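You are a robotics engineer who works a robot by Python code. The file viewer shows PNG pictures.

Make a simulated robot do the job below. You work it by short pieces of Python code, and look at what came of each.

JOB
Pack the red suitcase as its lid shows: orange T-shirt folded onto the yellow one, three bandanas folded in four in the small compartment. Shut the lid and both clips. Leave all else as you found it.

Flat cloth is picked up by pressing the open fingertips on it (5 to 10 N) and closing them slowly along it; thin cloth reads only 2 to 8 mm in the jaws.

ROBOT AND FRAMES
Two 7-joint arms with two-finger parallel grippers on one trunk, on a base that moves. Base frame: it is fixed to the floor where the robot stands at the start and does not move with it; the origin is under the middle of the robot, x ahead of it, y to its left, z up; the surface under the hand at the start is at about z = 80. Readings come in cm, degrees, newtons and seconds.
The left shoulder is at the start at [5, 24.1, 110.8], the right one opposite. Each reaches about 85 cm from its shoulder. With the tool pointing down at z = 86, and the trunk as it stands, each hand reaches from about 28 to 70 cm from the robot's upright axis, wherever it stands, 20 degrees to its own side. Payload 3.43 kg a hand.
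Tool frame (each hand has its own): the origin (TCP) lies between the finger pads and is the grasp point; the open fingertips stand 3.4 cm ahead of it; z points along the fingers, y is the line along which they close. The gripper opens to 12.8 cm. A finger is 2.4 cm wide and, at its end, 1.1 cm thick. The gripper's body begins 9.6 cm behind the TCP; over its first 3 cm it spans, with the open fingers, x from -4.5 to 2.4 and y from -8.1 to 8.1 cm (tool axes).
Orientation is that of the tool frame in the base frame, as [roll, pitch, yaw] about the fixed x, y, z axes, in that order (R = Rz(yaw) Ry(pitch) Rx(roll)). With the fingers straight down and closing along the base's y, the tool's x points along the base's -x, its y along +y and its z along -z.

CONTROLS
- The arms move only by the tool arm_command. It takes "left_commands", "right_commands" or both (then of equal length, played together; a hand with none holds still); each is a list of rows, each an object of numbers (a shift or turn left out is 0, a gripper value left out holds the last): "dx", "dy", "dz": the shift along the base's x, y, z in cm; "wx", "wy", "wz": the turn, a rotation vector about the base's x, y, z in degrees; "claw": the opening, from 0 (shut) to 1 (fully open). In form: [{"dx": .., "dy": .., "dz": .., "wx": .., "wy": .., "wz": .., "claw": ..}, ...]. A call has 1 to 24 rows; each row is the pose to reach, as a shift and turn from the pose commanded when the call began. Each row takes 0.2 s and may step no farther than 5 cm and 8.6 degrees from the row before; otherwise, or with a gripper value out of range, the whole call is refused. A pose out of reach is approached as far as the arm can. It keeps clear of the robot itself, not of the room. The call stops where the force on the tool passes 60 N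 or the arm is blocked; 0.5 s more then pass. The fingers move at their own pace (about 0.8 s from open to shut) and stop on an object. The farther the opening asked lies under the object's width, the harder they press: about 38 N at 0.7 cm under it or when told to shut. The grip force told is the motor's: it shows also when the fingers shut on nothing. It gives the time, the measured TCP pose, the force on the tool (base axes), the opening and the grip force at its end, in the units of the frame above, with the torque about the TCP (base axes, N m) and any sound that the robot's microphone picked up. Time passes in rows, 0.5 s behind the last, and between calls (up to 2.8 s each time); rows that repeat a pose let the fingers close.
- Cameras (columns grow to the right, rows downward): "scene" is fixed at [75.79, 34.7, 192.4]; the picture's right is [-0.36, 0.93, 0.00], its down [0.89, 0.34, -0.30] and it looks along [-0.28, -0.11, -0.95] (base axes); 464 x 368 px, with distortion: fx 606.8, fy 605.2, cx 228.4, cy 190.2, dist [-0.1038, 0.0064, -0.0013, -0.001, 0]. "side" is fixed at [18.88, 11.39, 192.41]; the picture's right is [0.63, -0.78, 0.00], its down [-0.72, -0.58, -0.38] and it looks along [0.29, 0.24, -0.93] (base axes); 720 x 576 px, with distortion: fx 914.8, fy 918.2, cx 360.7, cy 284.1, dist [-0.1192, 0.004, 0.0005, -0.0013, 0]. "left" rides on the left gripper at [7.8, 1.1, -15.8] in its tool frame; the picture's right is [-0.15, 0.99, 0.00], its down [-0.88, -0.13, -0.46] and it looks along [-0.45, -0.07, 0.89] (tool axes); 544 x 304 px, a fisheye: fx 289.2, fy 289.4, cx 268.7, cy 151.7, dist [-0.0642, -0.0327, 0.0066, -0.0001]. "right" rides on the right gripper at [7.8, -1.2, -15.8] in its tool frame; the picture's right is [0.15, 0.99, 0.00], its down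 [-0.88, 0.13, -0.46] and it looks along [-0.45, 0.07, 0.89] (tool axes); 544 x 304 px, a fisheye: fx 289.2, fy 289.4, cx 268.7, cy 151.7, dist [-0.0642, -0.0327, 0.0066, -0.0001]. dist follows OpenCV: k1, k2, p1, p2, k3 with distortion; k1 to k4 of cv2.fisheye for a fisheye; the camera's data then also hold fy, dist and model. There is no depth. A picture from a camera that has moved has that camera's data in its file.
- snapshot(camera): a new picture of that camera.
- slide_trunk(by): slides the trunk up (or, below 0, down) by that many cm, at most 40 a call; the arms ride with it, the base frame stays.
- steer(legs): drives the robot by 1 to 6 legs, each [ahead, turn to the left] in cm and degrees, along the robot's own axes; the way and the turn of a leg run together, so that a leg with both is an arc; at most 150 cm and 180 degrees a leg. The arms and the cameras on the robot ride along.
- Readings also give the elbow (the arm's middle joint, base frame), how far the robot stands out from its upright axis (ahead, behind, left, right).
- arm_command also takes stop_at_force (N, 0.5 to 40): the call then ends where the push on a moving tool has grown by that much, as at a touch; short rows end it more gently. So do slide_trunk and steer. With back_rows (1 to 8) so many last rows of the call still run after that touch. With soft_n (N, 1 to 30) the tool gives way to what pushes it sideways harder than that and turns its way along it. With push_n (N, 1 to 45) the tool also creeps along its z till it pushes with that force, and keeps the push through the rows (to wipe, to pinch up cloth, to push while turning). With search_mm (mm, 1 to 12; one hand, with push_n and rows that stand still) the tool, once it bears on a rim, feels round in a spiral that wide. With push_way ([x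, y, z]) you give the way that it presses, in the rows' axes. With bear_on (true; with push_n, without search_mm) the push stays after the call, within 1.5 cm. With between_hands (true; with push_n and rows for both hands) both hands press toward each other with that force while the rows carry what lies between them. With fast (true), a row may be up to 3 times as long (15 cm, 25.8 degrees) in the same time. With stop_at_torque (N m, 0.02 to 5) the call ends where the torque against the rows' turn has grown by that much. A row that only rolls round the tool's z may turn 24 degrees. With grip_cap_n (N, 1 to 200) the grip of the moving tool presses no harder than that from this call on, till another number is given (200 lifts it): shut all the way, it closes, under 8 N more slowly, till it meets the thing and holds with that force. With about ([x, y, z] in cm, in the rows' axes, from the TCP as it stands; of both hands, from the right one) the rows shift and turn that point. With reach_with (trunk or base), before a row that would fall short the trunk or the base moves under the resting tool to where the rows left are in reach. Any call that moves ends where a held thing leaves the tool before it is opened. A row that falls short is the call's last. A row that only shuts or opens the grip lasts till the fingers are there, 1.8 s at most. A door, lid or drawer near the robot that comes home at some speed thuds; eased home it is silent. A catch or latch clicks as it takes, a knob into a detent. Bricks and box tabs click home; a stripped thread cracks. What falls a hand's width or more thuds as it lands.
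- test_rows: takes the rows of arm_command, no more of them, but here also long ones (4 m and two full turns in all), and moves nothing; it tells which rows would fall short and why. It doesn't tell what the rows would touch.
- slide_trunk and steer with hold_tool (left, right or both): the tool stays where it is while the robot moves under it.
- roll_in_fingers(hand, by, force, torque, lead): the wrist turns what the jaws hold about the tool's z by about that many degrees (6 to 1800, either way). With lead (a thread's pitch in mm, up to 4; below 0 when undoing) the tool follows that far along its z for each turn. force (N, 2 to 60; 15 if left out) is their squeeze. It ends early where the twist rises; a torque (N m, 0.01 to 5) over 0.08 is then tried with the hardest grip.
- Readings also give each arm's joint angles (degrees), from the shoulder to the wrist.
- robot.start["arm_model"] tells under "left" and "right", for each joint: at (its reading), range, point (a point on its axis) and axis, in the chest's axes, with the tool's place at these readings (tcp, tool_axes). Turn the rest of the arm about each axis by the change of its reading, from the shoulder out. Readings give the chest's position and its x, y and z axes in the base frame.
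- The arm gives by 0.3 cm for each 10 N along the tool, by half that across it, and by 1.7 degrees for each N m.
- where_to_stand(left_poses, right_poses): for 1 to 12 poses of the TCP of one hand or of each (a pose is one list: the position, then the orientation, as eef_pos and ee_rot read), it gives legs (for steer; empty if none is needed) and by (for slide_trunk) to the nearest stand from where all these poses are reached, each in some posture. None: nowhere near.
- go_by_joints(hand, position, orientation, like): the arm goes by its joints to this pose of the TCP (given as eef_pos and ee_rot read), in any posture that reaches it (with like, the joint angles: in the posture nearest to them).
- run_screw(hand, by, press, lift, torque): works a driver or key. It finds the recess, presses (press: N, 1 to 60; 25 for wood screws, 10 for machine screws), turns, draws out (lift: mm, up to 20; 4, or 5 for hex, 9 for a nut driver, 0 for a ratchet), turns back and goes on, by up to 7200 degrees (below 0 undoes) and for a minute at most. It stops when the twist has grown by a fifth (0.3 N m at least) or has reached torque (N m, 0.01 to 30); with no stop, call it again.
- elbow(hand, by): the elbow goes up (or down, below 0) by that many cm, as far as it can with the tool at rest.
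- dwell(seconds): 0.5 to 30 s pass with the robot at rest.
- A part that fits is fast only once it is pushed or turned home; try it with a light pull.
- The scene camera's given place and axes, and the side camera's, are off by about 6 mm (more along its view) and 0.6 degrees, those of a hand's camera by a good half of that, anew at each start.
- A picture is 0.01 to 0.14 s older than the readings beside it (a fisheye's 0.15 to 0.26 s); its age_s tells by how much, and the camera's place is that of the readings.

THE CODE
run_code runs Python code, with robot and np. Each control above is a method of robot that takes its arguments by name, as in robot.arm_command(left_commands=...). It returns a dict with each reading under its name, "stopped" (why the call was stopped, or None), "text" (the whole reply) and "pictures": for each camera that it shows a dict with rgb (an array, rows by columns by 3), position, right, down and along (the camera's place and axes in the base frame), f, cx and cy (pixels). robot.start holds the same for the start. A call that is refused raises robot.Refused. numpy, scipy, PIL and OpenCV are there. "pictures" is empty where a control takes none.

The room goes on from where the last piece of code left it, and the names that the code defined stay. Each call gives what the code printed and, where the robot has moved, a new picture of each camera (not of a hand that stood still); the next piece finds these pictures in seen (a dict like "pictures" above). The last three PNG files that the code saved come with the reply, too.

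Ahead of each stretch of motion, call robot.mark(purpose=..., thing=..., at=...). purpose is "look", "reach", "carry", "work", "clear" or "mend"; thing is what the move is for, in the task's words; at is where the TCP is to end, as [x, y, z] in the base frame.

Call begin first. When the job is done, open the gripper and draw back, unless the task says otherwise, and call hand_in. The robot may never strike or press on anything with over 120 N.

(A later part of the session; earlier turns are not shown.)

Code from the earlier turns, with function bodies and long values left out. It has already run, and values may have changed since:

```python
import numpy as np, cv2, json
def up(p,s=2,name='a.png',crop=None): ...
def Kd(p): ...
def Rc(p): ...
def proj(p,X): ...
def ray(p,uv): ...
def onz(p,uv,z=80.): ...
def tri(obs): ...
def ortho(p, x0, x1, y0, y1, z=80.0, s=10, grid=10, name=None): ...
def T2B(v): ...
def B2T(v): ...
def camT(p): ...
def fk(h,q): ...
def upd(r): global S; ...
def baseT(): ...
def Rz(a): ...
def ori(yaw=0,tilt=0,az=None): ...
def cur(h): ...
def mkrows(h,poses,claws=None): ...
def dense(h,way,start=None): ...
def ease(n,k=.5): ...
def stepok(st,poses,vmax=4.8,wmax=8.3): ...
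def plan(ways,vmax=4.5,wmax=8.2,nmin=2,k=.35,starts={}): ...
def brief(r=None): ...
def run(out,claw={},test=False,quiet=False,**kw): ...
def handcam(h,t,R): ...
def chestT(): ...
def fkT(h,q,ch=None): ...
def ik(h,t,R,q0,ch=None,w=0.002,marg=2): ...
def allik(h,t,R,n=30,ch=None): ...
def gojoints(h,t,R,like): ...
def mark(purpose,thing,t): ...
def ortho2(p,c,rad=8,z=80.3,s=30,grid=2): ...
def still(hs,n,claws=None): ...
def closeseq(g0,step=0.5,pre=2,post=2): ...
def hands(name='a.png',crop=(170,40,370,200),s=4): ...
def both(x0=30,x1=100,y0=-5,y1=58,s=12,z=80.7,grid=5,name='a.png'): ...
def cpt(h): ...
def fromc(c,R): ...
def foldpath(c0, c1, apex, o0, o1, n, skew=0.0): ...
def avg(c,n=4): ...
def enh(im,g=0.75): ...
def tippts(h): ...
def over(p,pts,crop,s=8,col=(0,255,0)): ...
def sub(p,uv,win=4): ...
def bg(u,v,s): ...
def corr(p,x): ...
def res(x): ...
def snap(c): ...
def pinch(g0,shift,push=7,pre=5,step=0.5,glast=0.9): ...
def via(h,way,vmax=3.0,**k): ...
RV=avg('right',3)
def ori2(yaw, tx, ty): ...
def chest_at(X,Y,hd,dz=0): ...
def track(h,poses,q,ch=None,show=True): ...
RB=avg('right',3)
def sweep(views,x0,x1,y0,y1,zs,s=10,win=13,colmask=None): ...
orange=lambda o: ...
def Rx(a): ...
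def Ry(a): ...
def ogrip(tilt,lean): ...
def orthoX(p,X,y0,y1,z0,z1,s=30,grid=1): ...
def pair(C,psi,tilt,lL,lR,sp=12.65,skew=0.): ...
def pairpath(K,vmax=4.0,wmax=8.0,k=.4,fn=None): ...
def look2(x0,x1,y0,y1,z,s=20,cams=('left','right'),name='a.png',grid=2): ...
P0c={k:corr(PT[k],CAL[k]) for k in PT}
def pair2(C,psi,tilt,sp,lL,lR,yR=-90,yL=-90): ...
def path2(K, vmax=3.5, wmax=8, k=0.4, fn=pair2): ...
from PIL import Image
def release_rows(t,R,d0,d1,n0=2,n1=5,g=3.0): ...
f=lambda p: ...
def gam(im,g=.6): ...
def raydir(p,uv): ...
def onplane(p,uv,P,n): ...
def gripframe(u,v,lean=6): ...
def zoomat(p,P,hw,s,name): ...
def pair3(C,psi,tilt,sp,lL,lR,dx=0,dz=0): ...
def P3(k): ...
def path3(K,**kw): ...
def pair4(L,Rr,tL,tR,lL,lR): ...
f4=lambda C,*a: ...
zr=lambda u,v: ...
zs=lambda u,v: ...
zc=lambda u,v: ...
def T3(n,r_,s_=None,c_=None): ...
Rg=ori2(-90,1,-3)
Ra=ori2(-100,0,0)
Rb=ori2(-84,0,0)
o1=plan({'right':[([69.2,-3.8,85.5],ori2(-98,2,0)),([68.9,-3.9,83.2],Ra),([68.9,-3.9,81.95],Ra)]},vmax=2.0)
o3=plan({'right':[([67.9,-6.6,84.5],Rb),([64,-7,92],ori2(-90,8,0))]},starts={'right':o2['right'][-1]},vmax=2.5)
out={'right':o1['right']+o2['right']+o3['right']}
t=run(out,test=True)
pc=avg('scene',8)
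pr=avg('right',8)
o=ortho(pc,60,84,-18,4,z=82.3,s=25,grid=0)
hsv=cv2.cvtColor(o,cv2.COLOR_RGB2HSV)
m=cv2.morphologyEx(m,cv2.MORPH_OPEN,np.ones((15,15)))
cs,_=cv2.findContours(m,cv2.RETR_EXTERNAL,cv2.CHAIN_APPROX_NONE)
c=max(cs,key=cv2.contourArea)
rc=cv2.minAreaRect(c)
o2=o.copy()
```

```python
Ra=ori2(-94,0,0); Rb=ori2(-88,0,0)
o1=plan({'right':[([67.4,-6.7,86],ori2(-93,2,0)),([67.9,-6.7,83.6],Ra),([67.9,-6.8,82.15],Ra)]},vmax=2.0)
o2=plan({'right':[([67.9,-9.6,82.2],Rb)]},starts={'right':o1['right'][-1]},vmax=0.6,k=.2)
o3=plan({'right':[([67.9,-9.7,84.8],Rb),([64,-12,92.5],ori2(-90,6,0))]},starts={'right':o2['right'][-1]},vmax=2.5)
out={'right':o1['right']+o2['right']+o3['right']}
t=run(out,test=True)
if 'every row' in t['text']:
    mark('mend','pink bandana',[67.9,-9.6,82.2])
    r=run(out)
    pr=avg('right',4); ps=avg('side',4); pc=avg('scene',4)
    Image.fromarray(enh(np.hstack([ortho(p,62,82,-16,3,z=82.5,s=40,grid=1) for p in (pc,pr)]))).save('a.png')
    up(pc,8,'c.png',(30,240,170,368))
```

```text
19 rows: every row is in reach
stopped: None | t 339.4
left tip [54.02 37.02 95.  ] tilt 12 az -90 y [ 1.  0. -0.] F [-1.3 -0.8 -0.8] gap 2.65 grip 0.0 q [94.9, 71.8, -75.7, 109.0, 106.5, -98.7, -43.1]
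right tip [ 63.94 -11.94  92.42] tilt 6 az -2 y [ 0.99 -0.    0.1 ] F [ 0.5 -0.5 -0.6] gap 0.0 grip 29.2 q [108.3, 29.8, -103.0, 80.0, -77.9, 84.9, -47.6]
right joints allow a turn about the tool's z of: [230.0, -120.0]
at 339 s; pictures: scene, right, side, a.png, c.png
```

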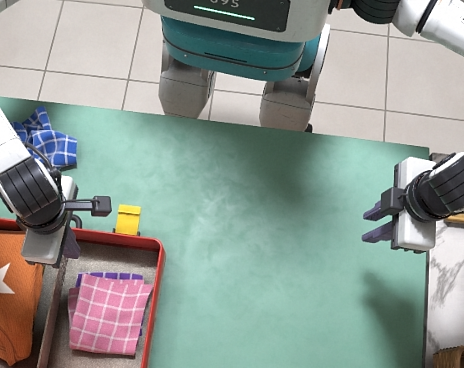

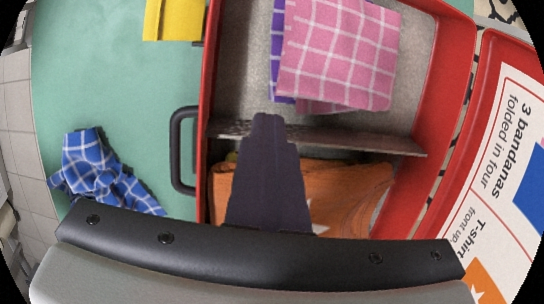

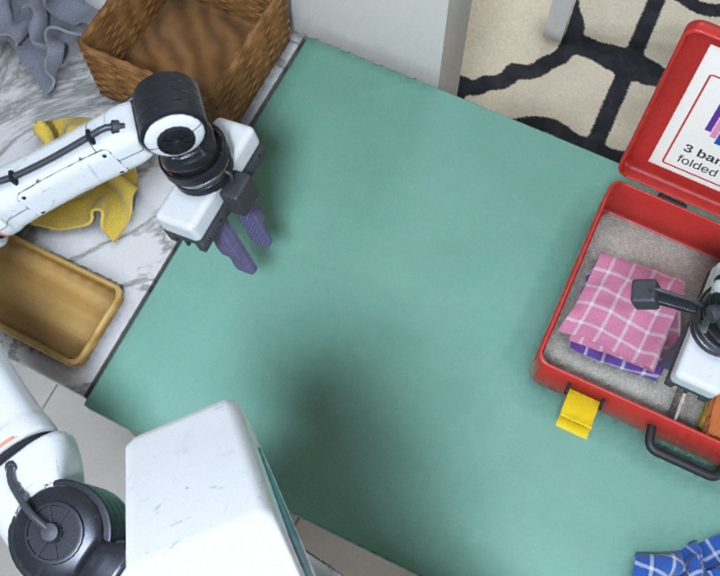

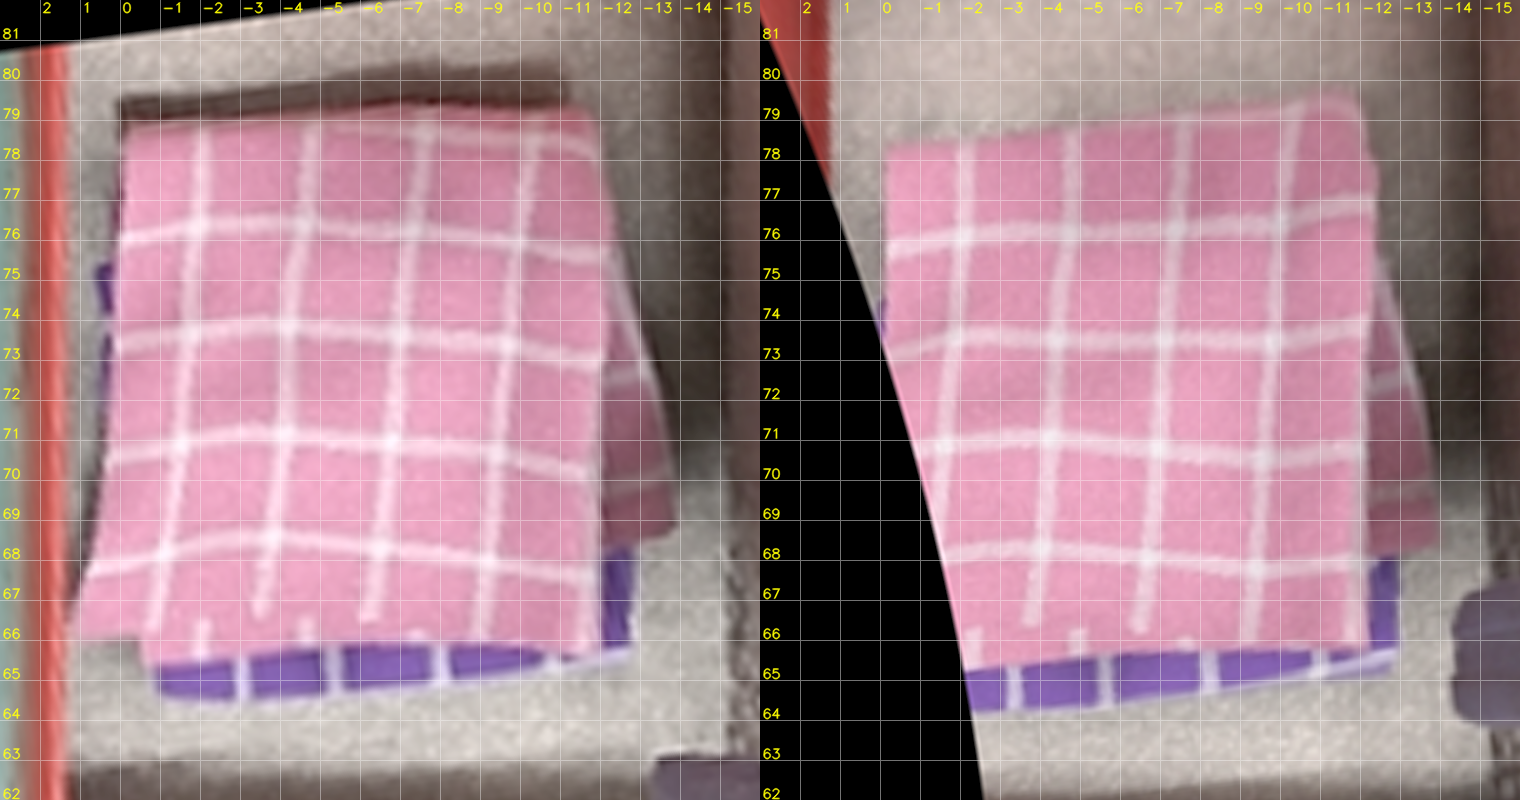

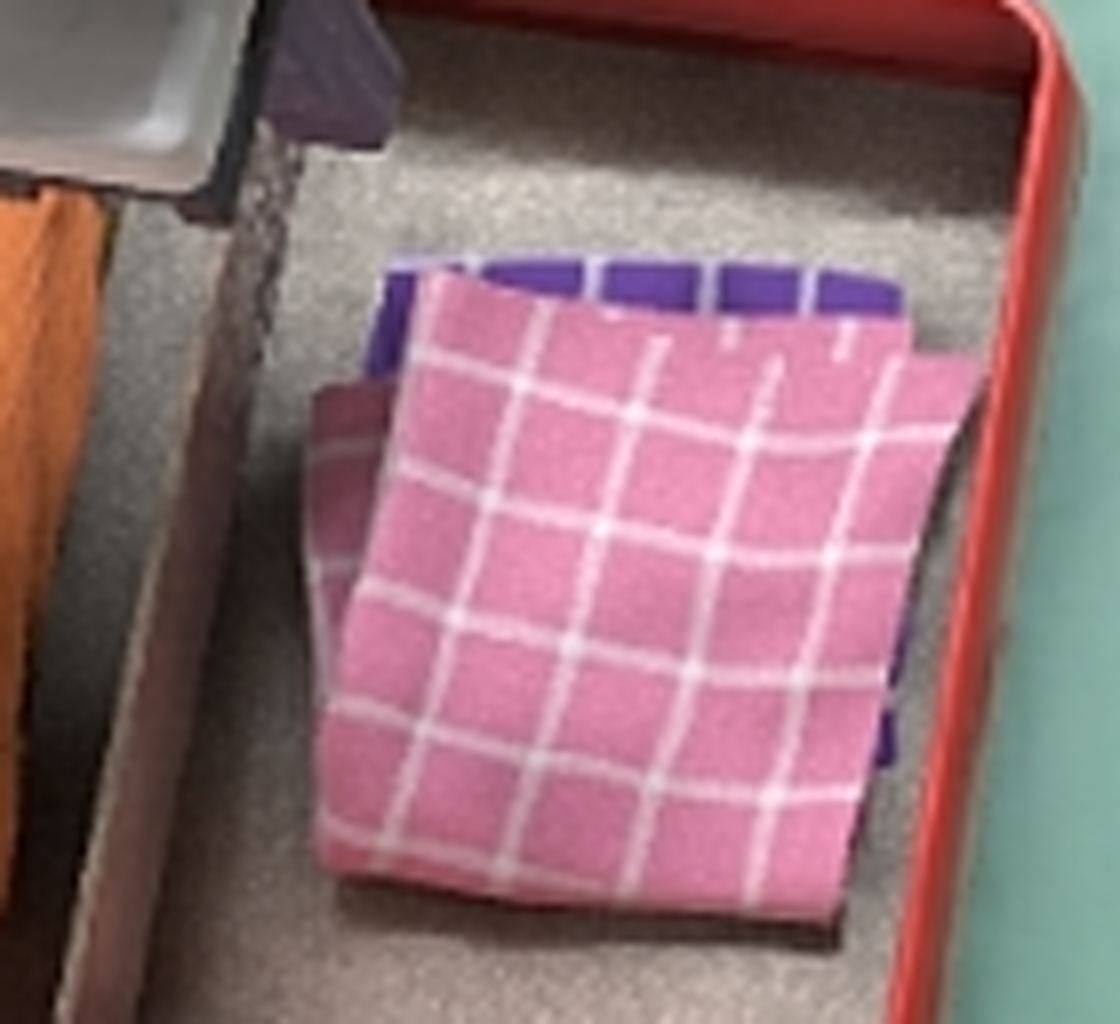

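```python
Rg=ori(-56,12,-56)
tg=np.array([48.3,-29.0,87.0])
out=plan({'right':[([55,-21,93],ori(-72,8,-40)),([49.3,-27.5,90.5],Rg),(tg,Rg)]},vmax=3.2)
t=run(out,test=True)
if 'every row' in t['text']:
    mark('reach','blue bandana',[50.8,-31.3,80.6])
    r=run(out,claw={'right':3.1/12.8})
    pr=avg('right',6)
    Image.fromarray(enh(np.hstack([ortho(pr,42,60,-40,-22,z=z,s=42,grid=1) for z in (80.2,87)]))).save('b.png')
    up(pr,3,'a.png')
```

```text
10 rows: every row is in reach
stopped: None | t 341.9
left tip [54.02 37.02 95.01] tilt 12 az -90 y [ 1.  0. -0.] F [-0.7 -0.3 -0.5] gap 2.65 grip 0.1 q [94.8, 71.8, -75.8, 109.1, 106.4, -98.6, -43.1]
right tip [ 48.31 -29.02  87.01] tilt 12 az -57 y [ 0.83  0.56 -0.  ] F [-1.2 -1.1  0.1] gap 3.1 grip 0.1 q [111.1, 68.4, -109.5, 119.1, -95.0, 88.6, -80.5]
right joints allow a turn about the tool's z of: [250.0, -90.0]
at 342 s; pictures: scene, right, side, b.png, a.png
```

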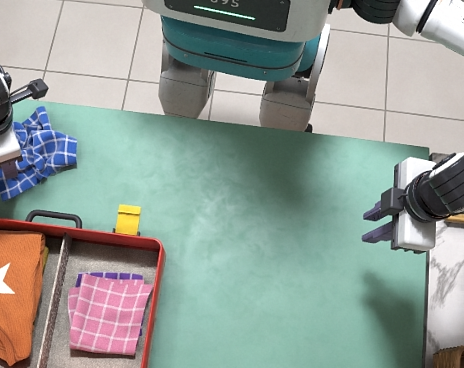

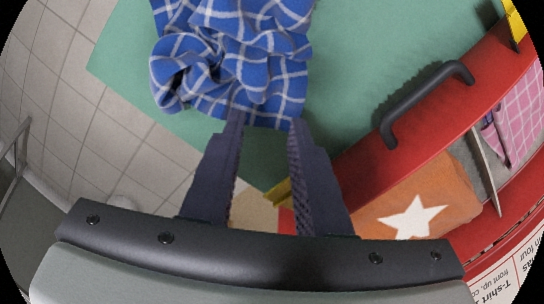

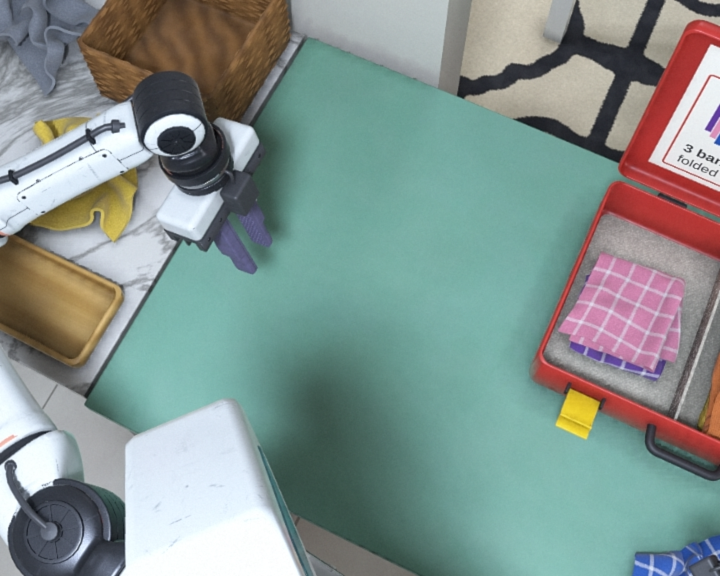

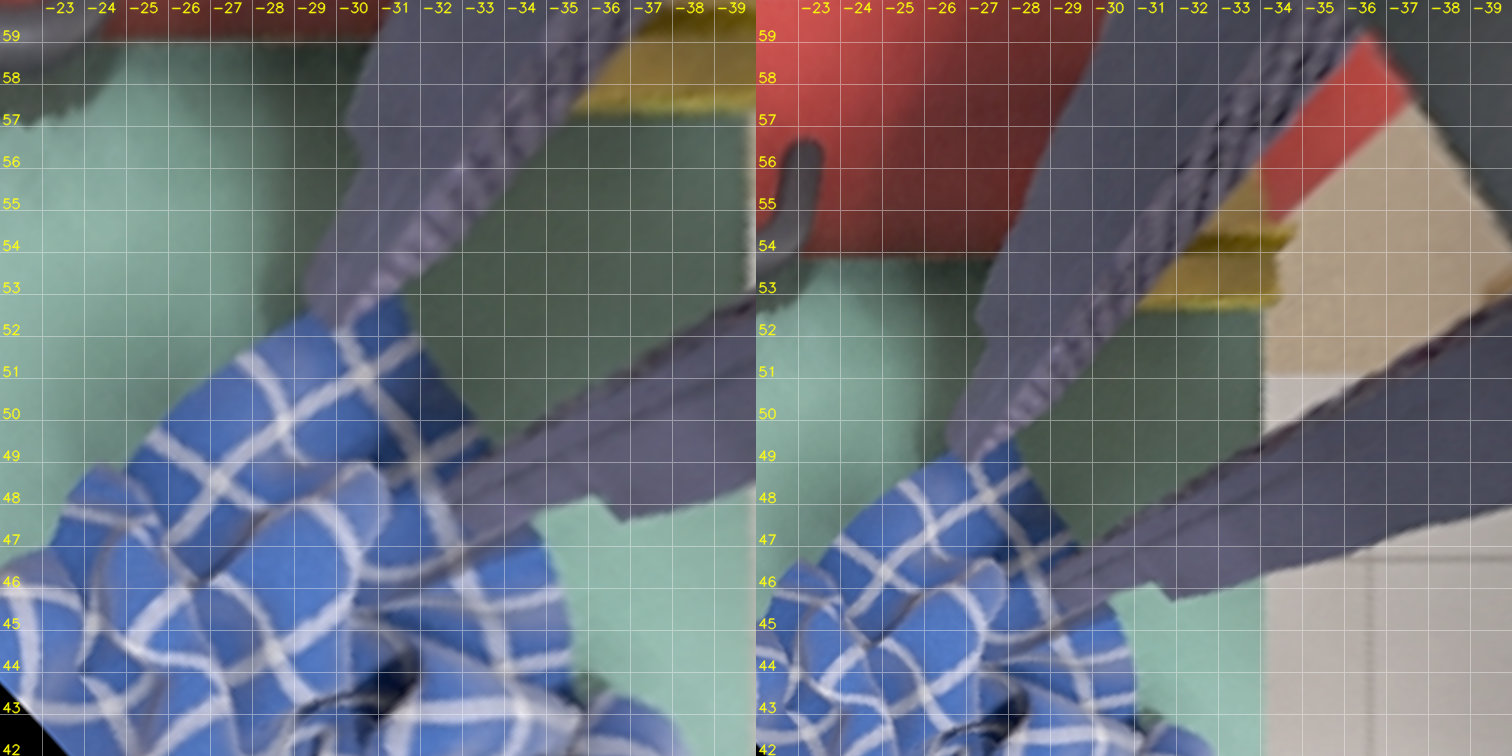

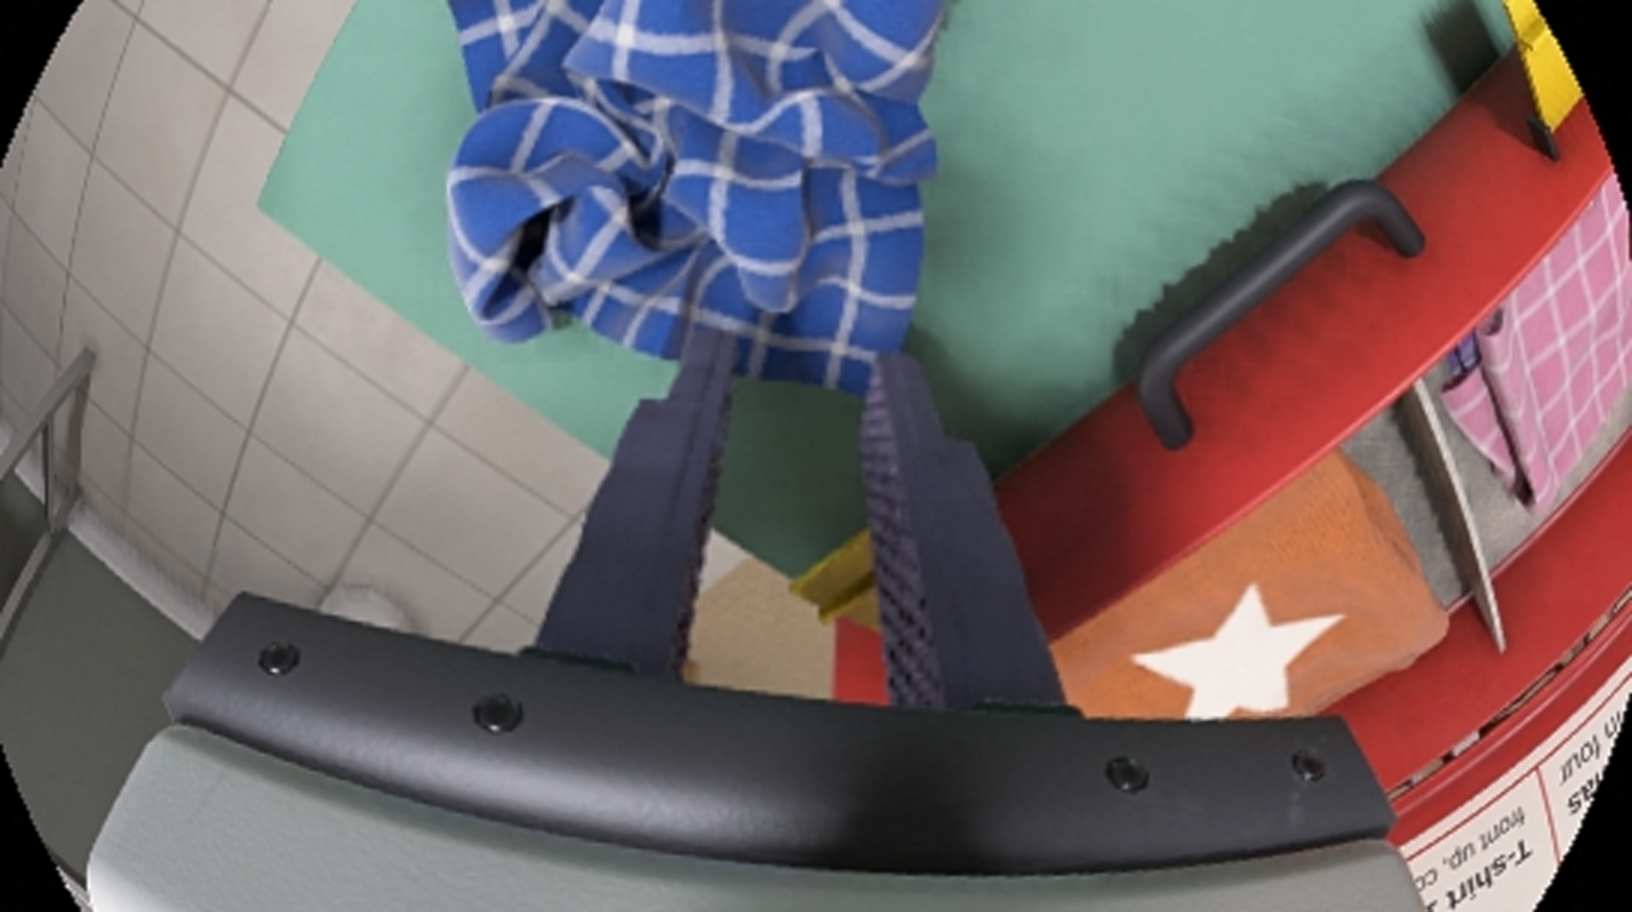

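```python
Rg=ori(-47,18,-47); tg=np.array([50.8,-31.4,80.95]); ax=Rg[:,2]
out=plan({'right':[(tg-3.5*ax+[-.3,0,0],Rg),(tg,Rg)]},vmax=1.6)
t=run(out,test=True)
if 'every row' in t['text']:
    mark('reach','blue bandana',tg)
    r=run(out,stop_at_force=7)
    pr=avg('right',4)
    up(pr,4,'a.png',(130,30,430,240))
```

```text
7 rows: every row is in reach
stopped: None | t 345.2
left tip [54.01 37.   95.  ] tilt 12 az -90 y [ 1.  0. -0.] F [-0.5 -1.   0.1] gap 2.65 grip 0.1 q [94.6, 71.9, -75.9, 109.2, 106.3, -98.4, -43.2]
right tip [ 50.8  -31.4   80.88] tilt 18 az -48 y [ 0.73  0.68 -0.  ] F [-1.5 -1.  -0.1] gap 3.1 grip 0.1 q [105.8, 68.3, -117.2, 118.0, -109.1, 77.0, -86.5]
right joints allow a turn about the tool's z of: [260.0, -80.0]
at 345 s; pictures: scene, right, side, a.png
```

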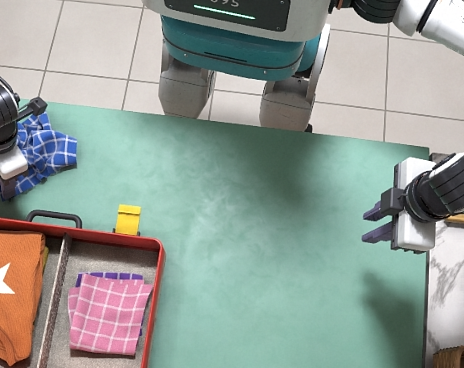

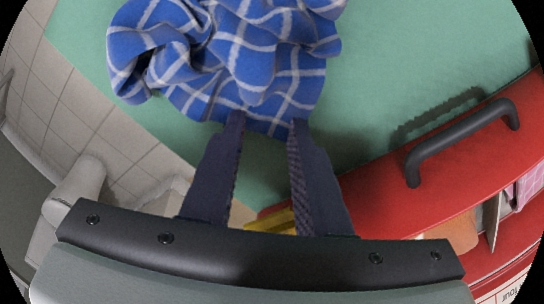

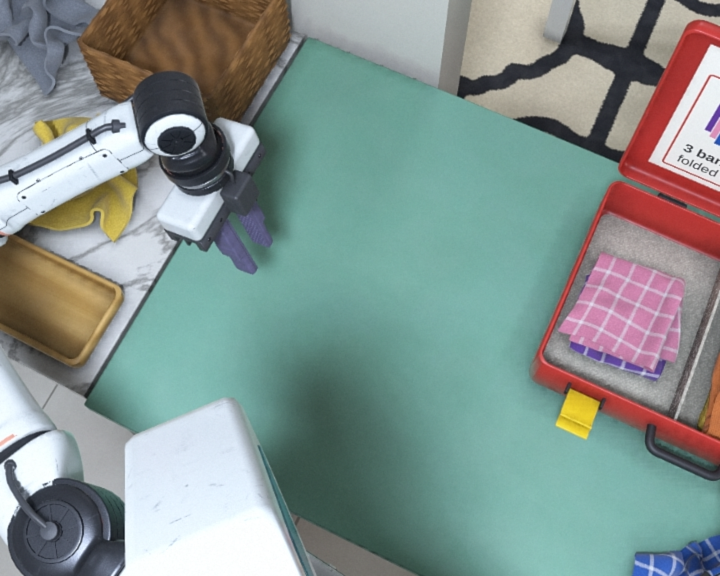

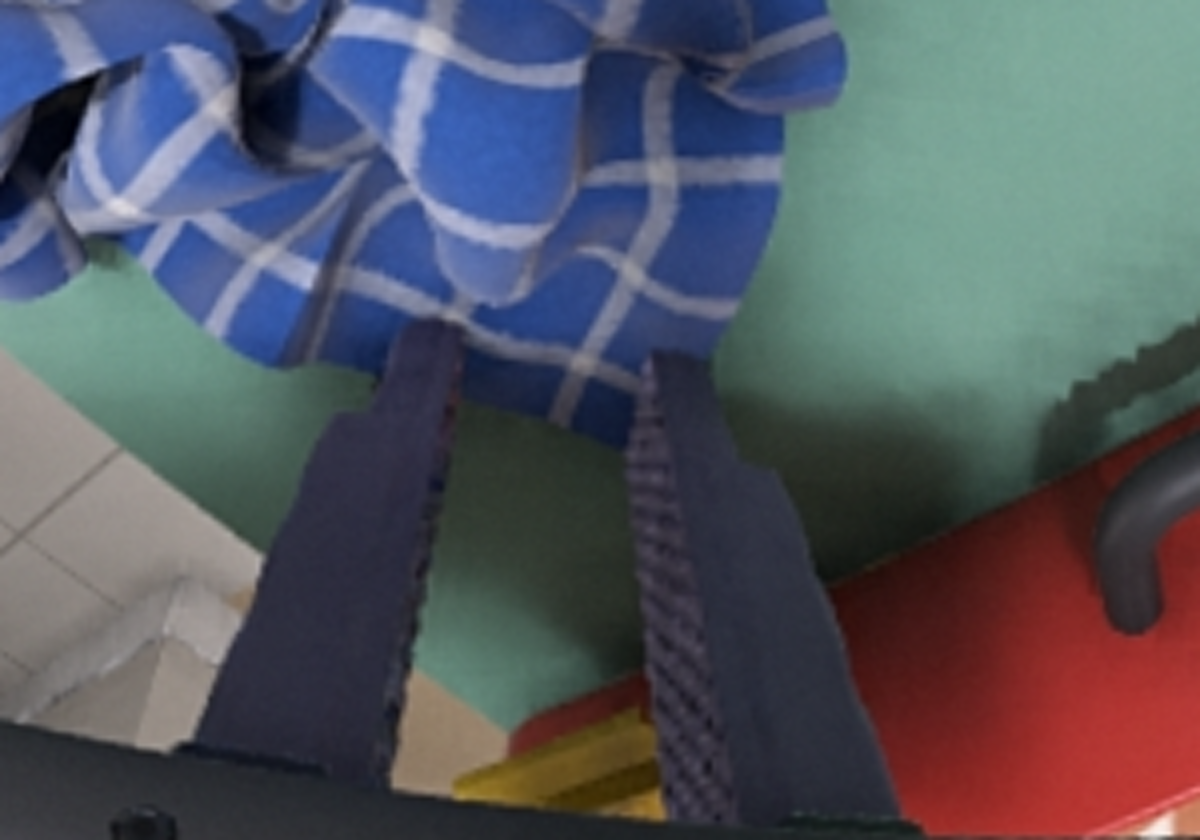

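```python
mark('work','blue bandana',[50,-32.1,80.5])
r=pinch({'right':3.1},{'right':[-0.8,-0.75,0]},push=7,pre=4)
up(avg('right',4),4,'a.png',(130,30,430,240))
```

```text
stopped: None | t 352.6
left tip [54.   37.04 95.02] tilt 12 az -90 y [ 1.  0. -0.] F [-1.2 -1.3 -0.5] gap 2.65 grip 0.0 q [94.7, 71.9, -75.9, 109.1, 106.3, -98.4, -43.1]
right tip [ 50.12 -32.09  80.53] tilt 18 az -48 y [ 0.73  0.68 -0.  ] F [-0.4  0.2  6.9] gap 0.2 grip 17.3 q [105.1, 70.3, -117.1, 119.1, -110.5, 76.8, -87.3]
right joints allow a turn about the tool's z of: [260.0, -80.0]
at 353 s; pictures: scene, right, side, a.png
```

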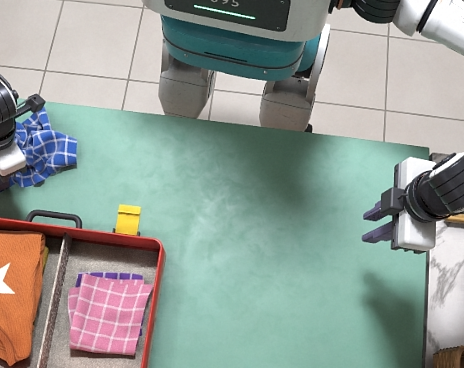

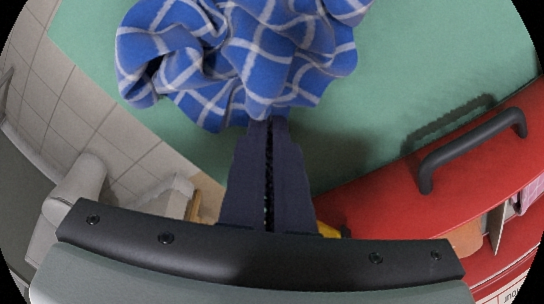

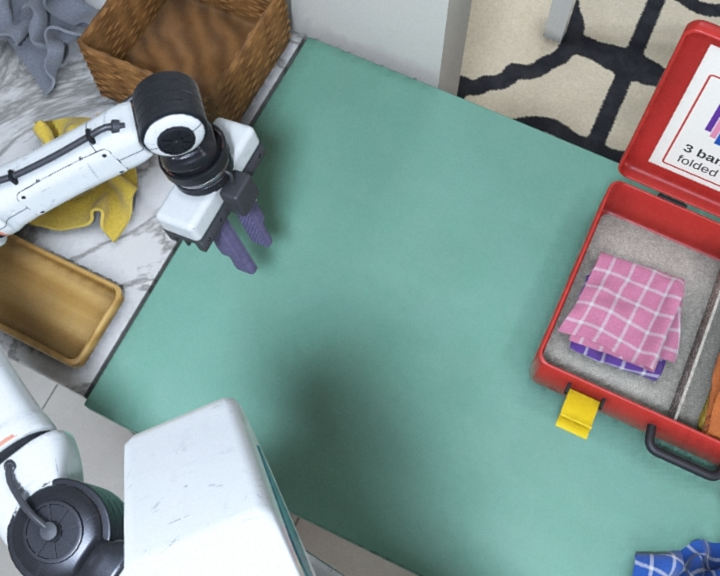

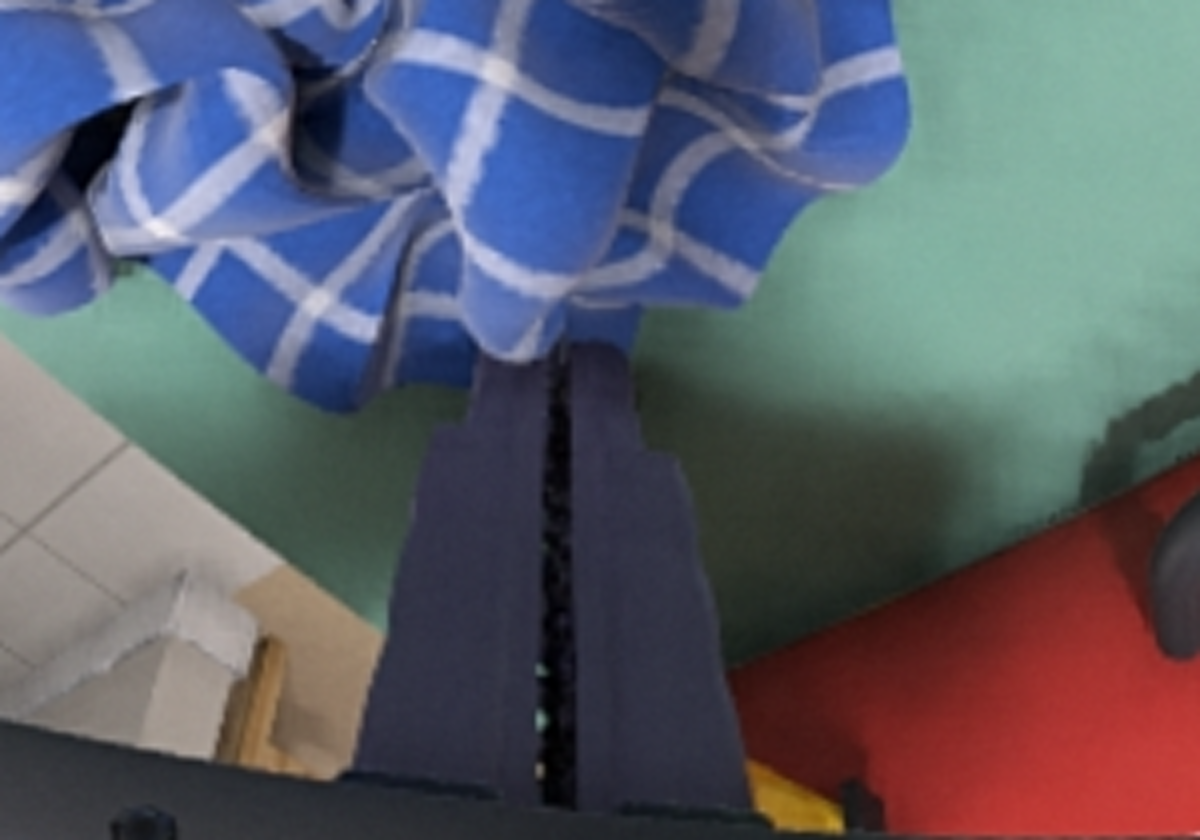

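```python
print(cur('left'),cur('right'))
```

```text
(array([53.99511533, 37.03619086, 95.02430322]), array([[-0.00170719,  0.99999759, -0.00138245],
       [ 0.97814611,  0.00138245, -0.2079141 ],
       [-0.20791169, -0.00170719, -0.97814611]])) (array([ 50.12030547, -32.0905651 ,  80.53199763]), array([[-0.65113342,  0.7288903 ,  0.21152825],
       [ 0.690966  ,  0.68461245, -0.23210294],
       [-0.31399246, -0.00497116, -0.94941246]]))
at 353 s; pictures: none, as the robot has not moved
```

```python
a=snap('side'); b=snap('scene')
Image.fromarray(a['rgb']).save('side.png'); Image.fromarray(cv2.resize(b['rgb'],None,fx=2,fy=2,interpolation=cv2.INTER_CUBIC)).save('scene.png')
Image.fromarray(cv2.resize(snap('right')['rgb'],None,fx=2,fy=2,interpolation=cv2.INTER_CUBIC)).save('r.png')
brief()
```

```text
left tip [54.   37.04 95.02] tilt 12 az -90 y [ 1.  0. -0.] F [-1.2 -1.3 -0.5] gap 2.65 grip 0.0 q [94.7, 71.9, -75.9, 109.1, 106.3, -98.4, -43.1]
right tip [ 50.12 -32.09  80.53] tilt 18 az -48 y [ 0.73  0.68 -0.  ] F [-0.4  0.2  6.9] gap 0.2 grip 17.3 q [105.1, 70.3, -117.1, 119.1, -110.5, 76.8, -87.3]
at 353 s; pictures: side.png, scene.png, r.png
```

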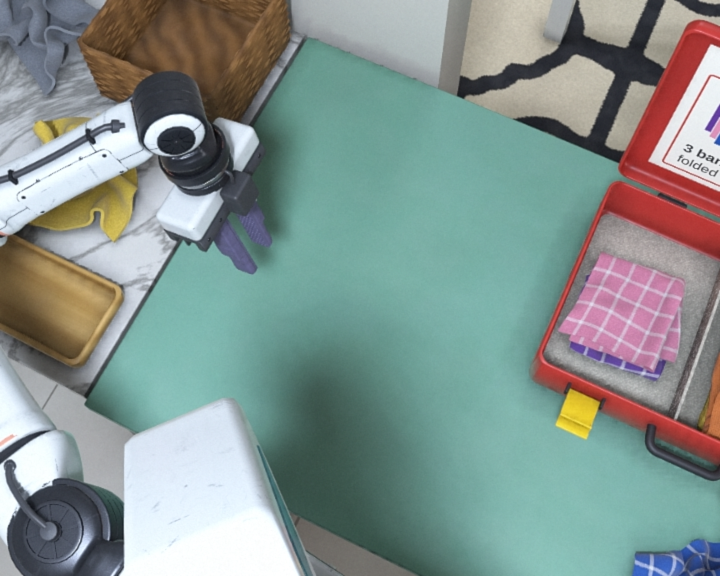

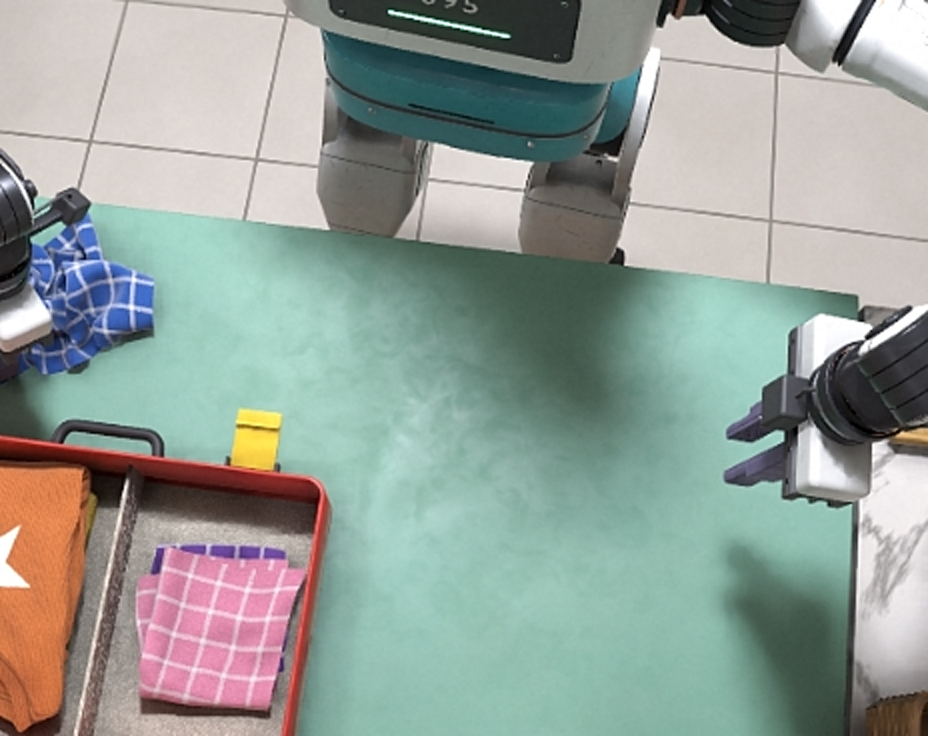

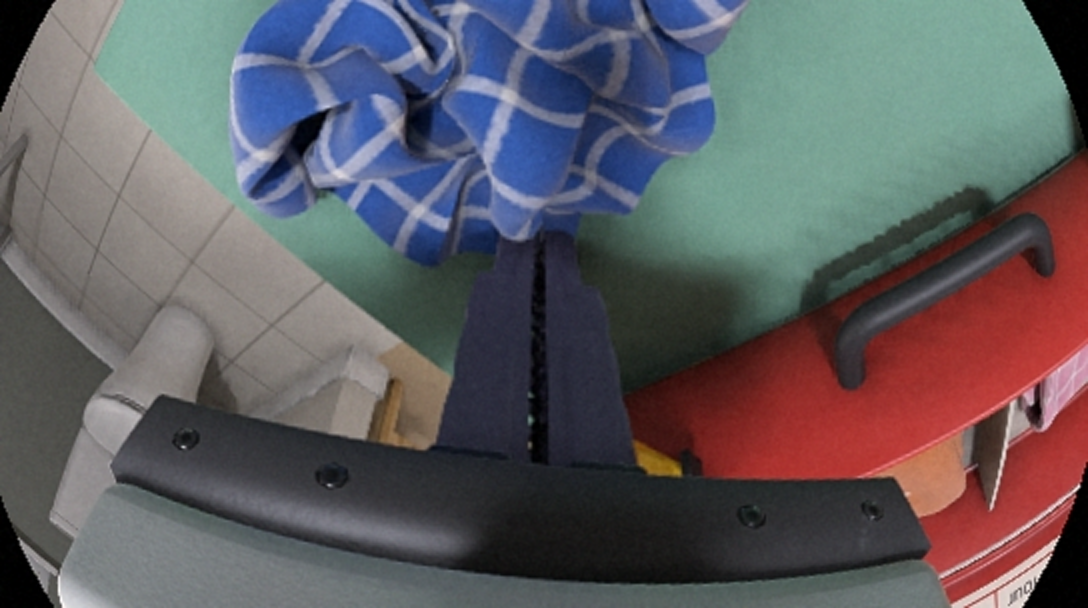

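```python
Rh=Rz(40)@ori2(-90,4,35)
t0,R0_=cur('right')
way=[(t0+np.array([-1.6,1.2,5.5]),R0_),((45.5,-24,97),ori(-50,16,-40)),((44,-10,108),ori2(-55,4,2)),((46,5,114.5),Rz(35)@ori2(-90,4,22)),((51,17,116.2),Rh)]
out=plan({'right':way},vmax=3.6,wmax=7)
t=run(out,test=True)
```

```text
22 rows: every row is in reach
at 353 s; pictures: scene, side
```

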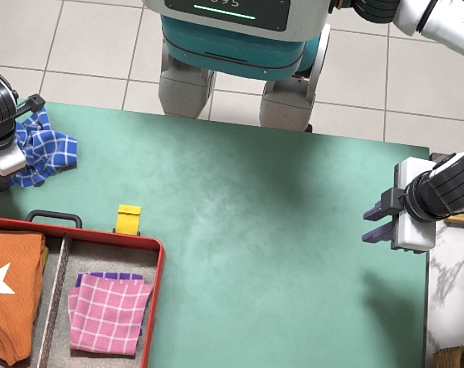

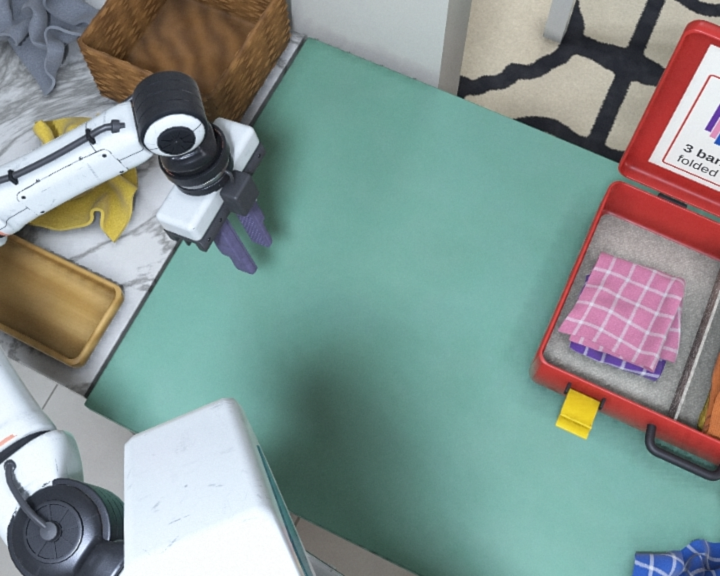

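```python
mark('carry','blue bandana',(51,17,116.2))
r=run(out)
```

```text
stopped: None | t 357.6
left tip [54.02 36.99 95.02] tilt 12 az -90 y [ 1. -0. -0.] F [-0.1 -1.3 -0.4] gap 2.65 grip 0.1 q [95.0, 71.7, -75.7, 109.0, 106.5, -98.8, -43.1]
right tip [ 50.82  16.94 115.93] tilt 35 az 124 y [0.78 0.62 0.06] F [-1.7 -3.9 -1.5] gap 0.2 grip 17.4 q [118.7, 0.2, -84.1, 48.9, -36.0, 100.8, -71.6]
right joints allow a turn about the tool's z of: [270.0, -110.0]
at 358 s; pictures: scene, right, side
```

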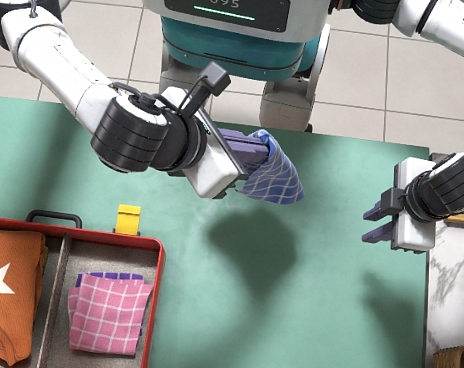

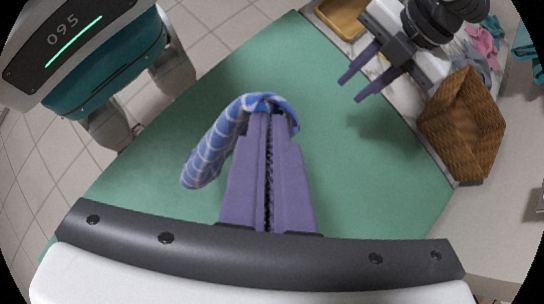

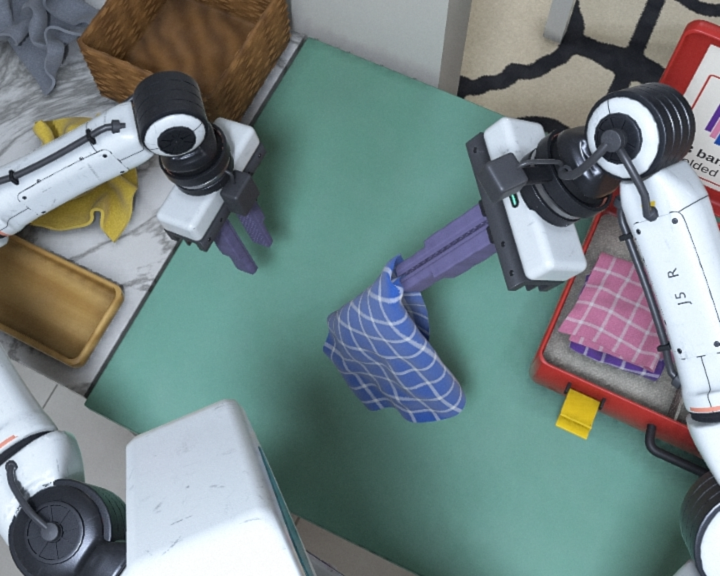

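```python
a=avg('side',3); b=avg('scene',3); l=avg('left',3); rr=avg('right',3)
fa=zoomat(a,(48,18,102),100,5,'za.png'); fb=zoomat(b,(48,18,104),60,8,'zb.png')
Image.fromarray(cv2.resize(l['rgb'],None,fx=2.4,fy=2.4,interpolation=cv2.INTER_CUBIC)).save('l.png')
```

```text
at 362 s; pictures: za.png, zb.png, l.png
```

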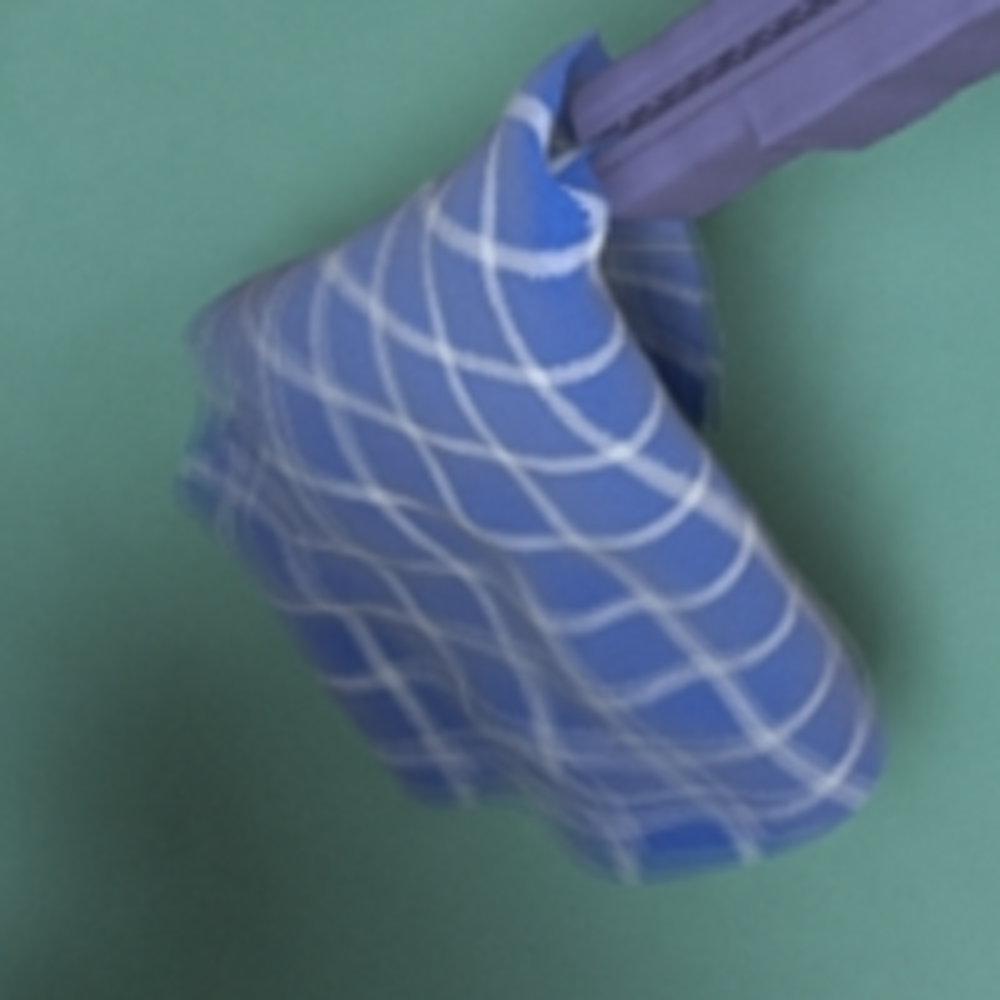

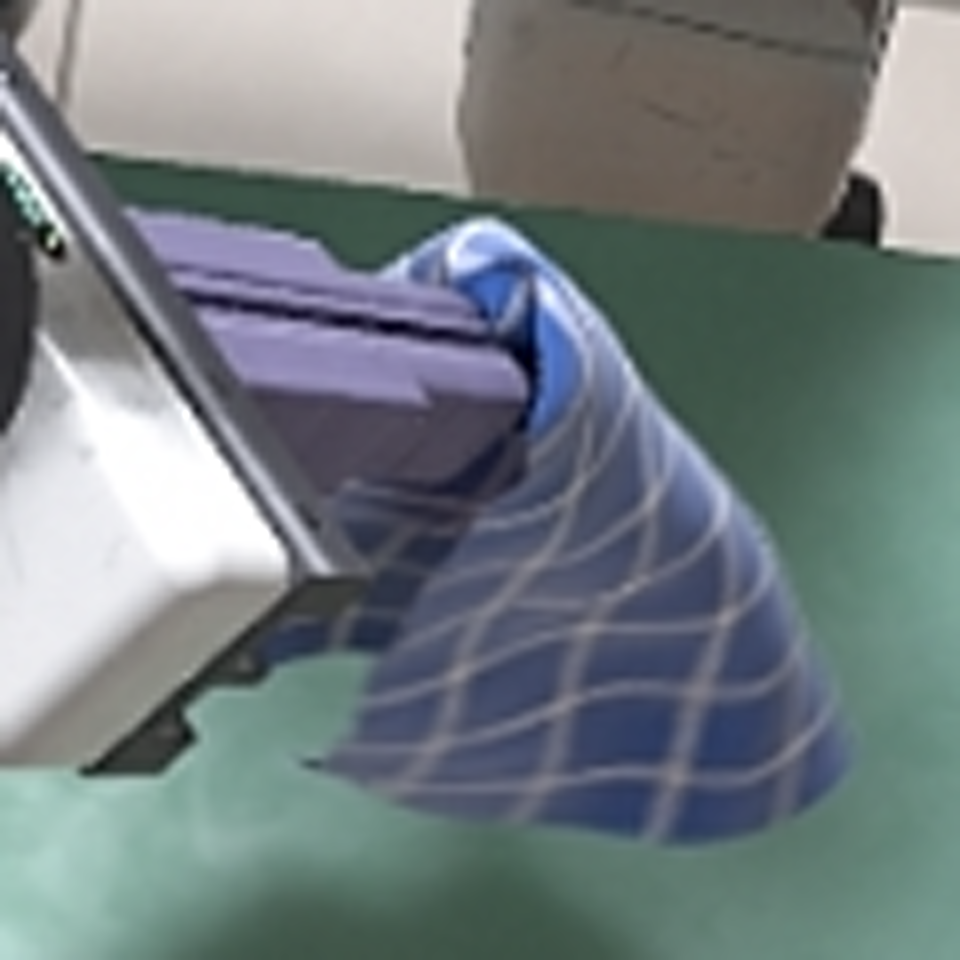

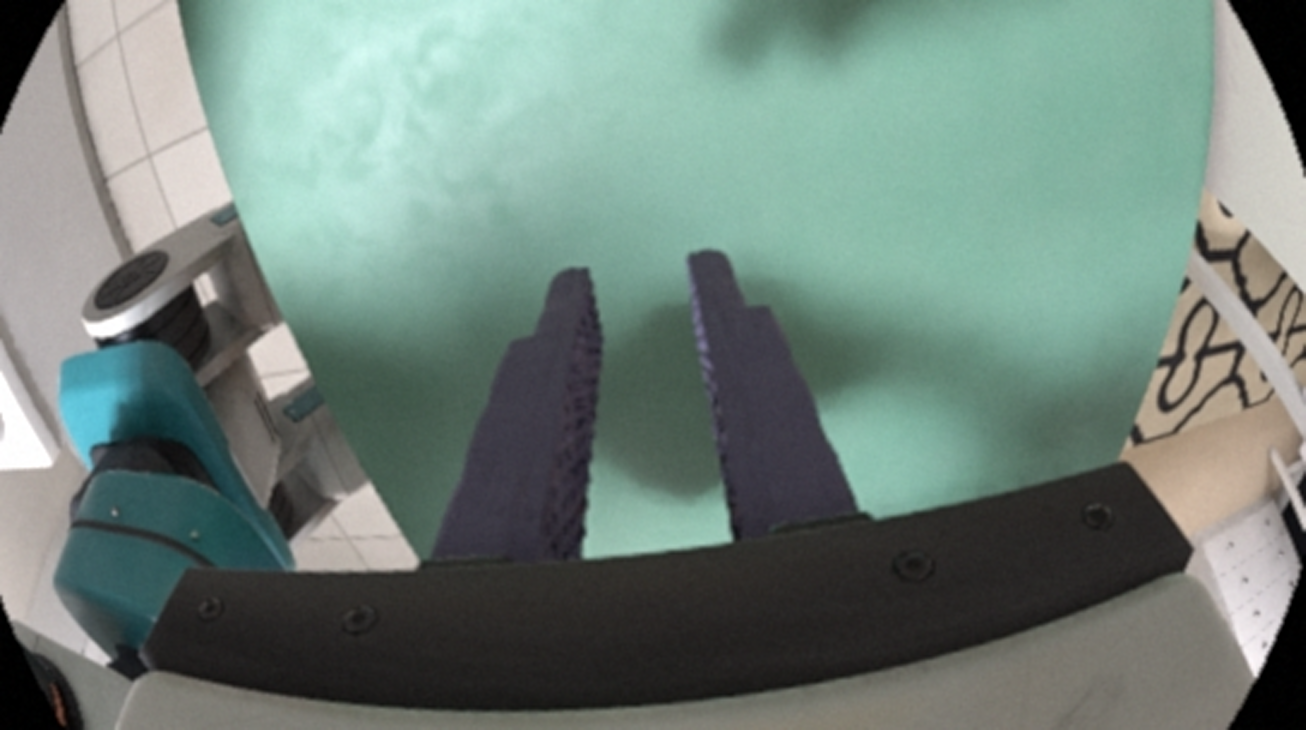

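```python
a=avg('side',3); b=avg('scene',3); rr=avg('right',3)
fa=zoomat(a,(48,18,102),100,5,'za.png'); fb=zoomat(b,(48,18,104),60,8,'zb.png')
Image.fromarray(cv2.resize(rr['rgb'][50:230,150:370],None,fx=5,fy=5,interpolation=cv2.INTER_CUBIC)).save('l.png')
```

```text
at 362 s; pictures: za.png, zb.png, l.png
```

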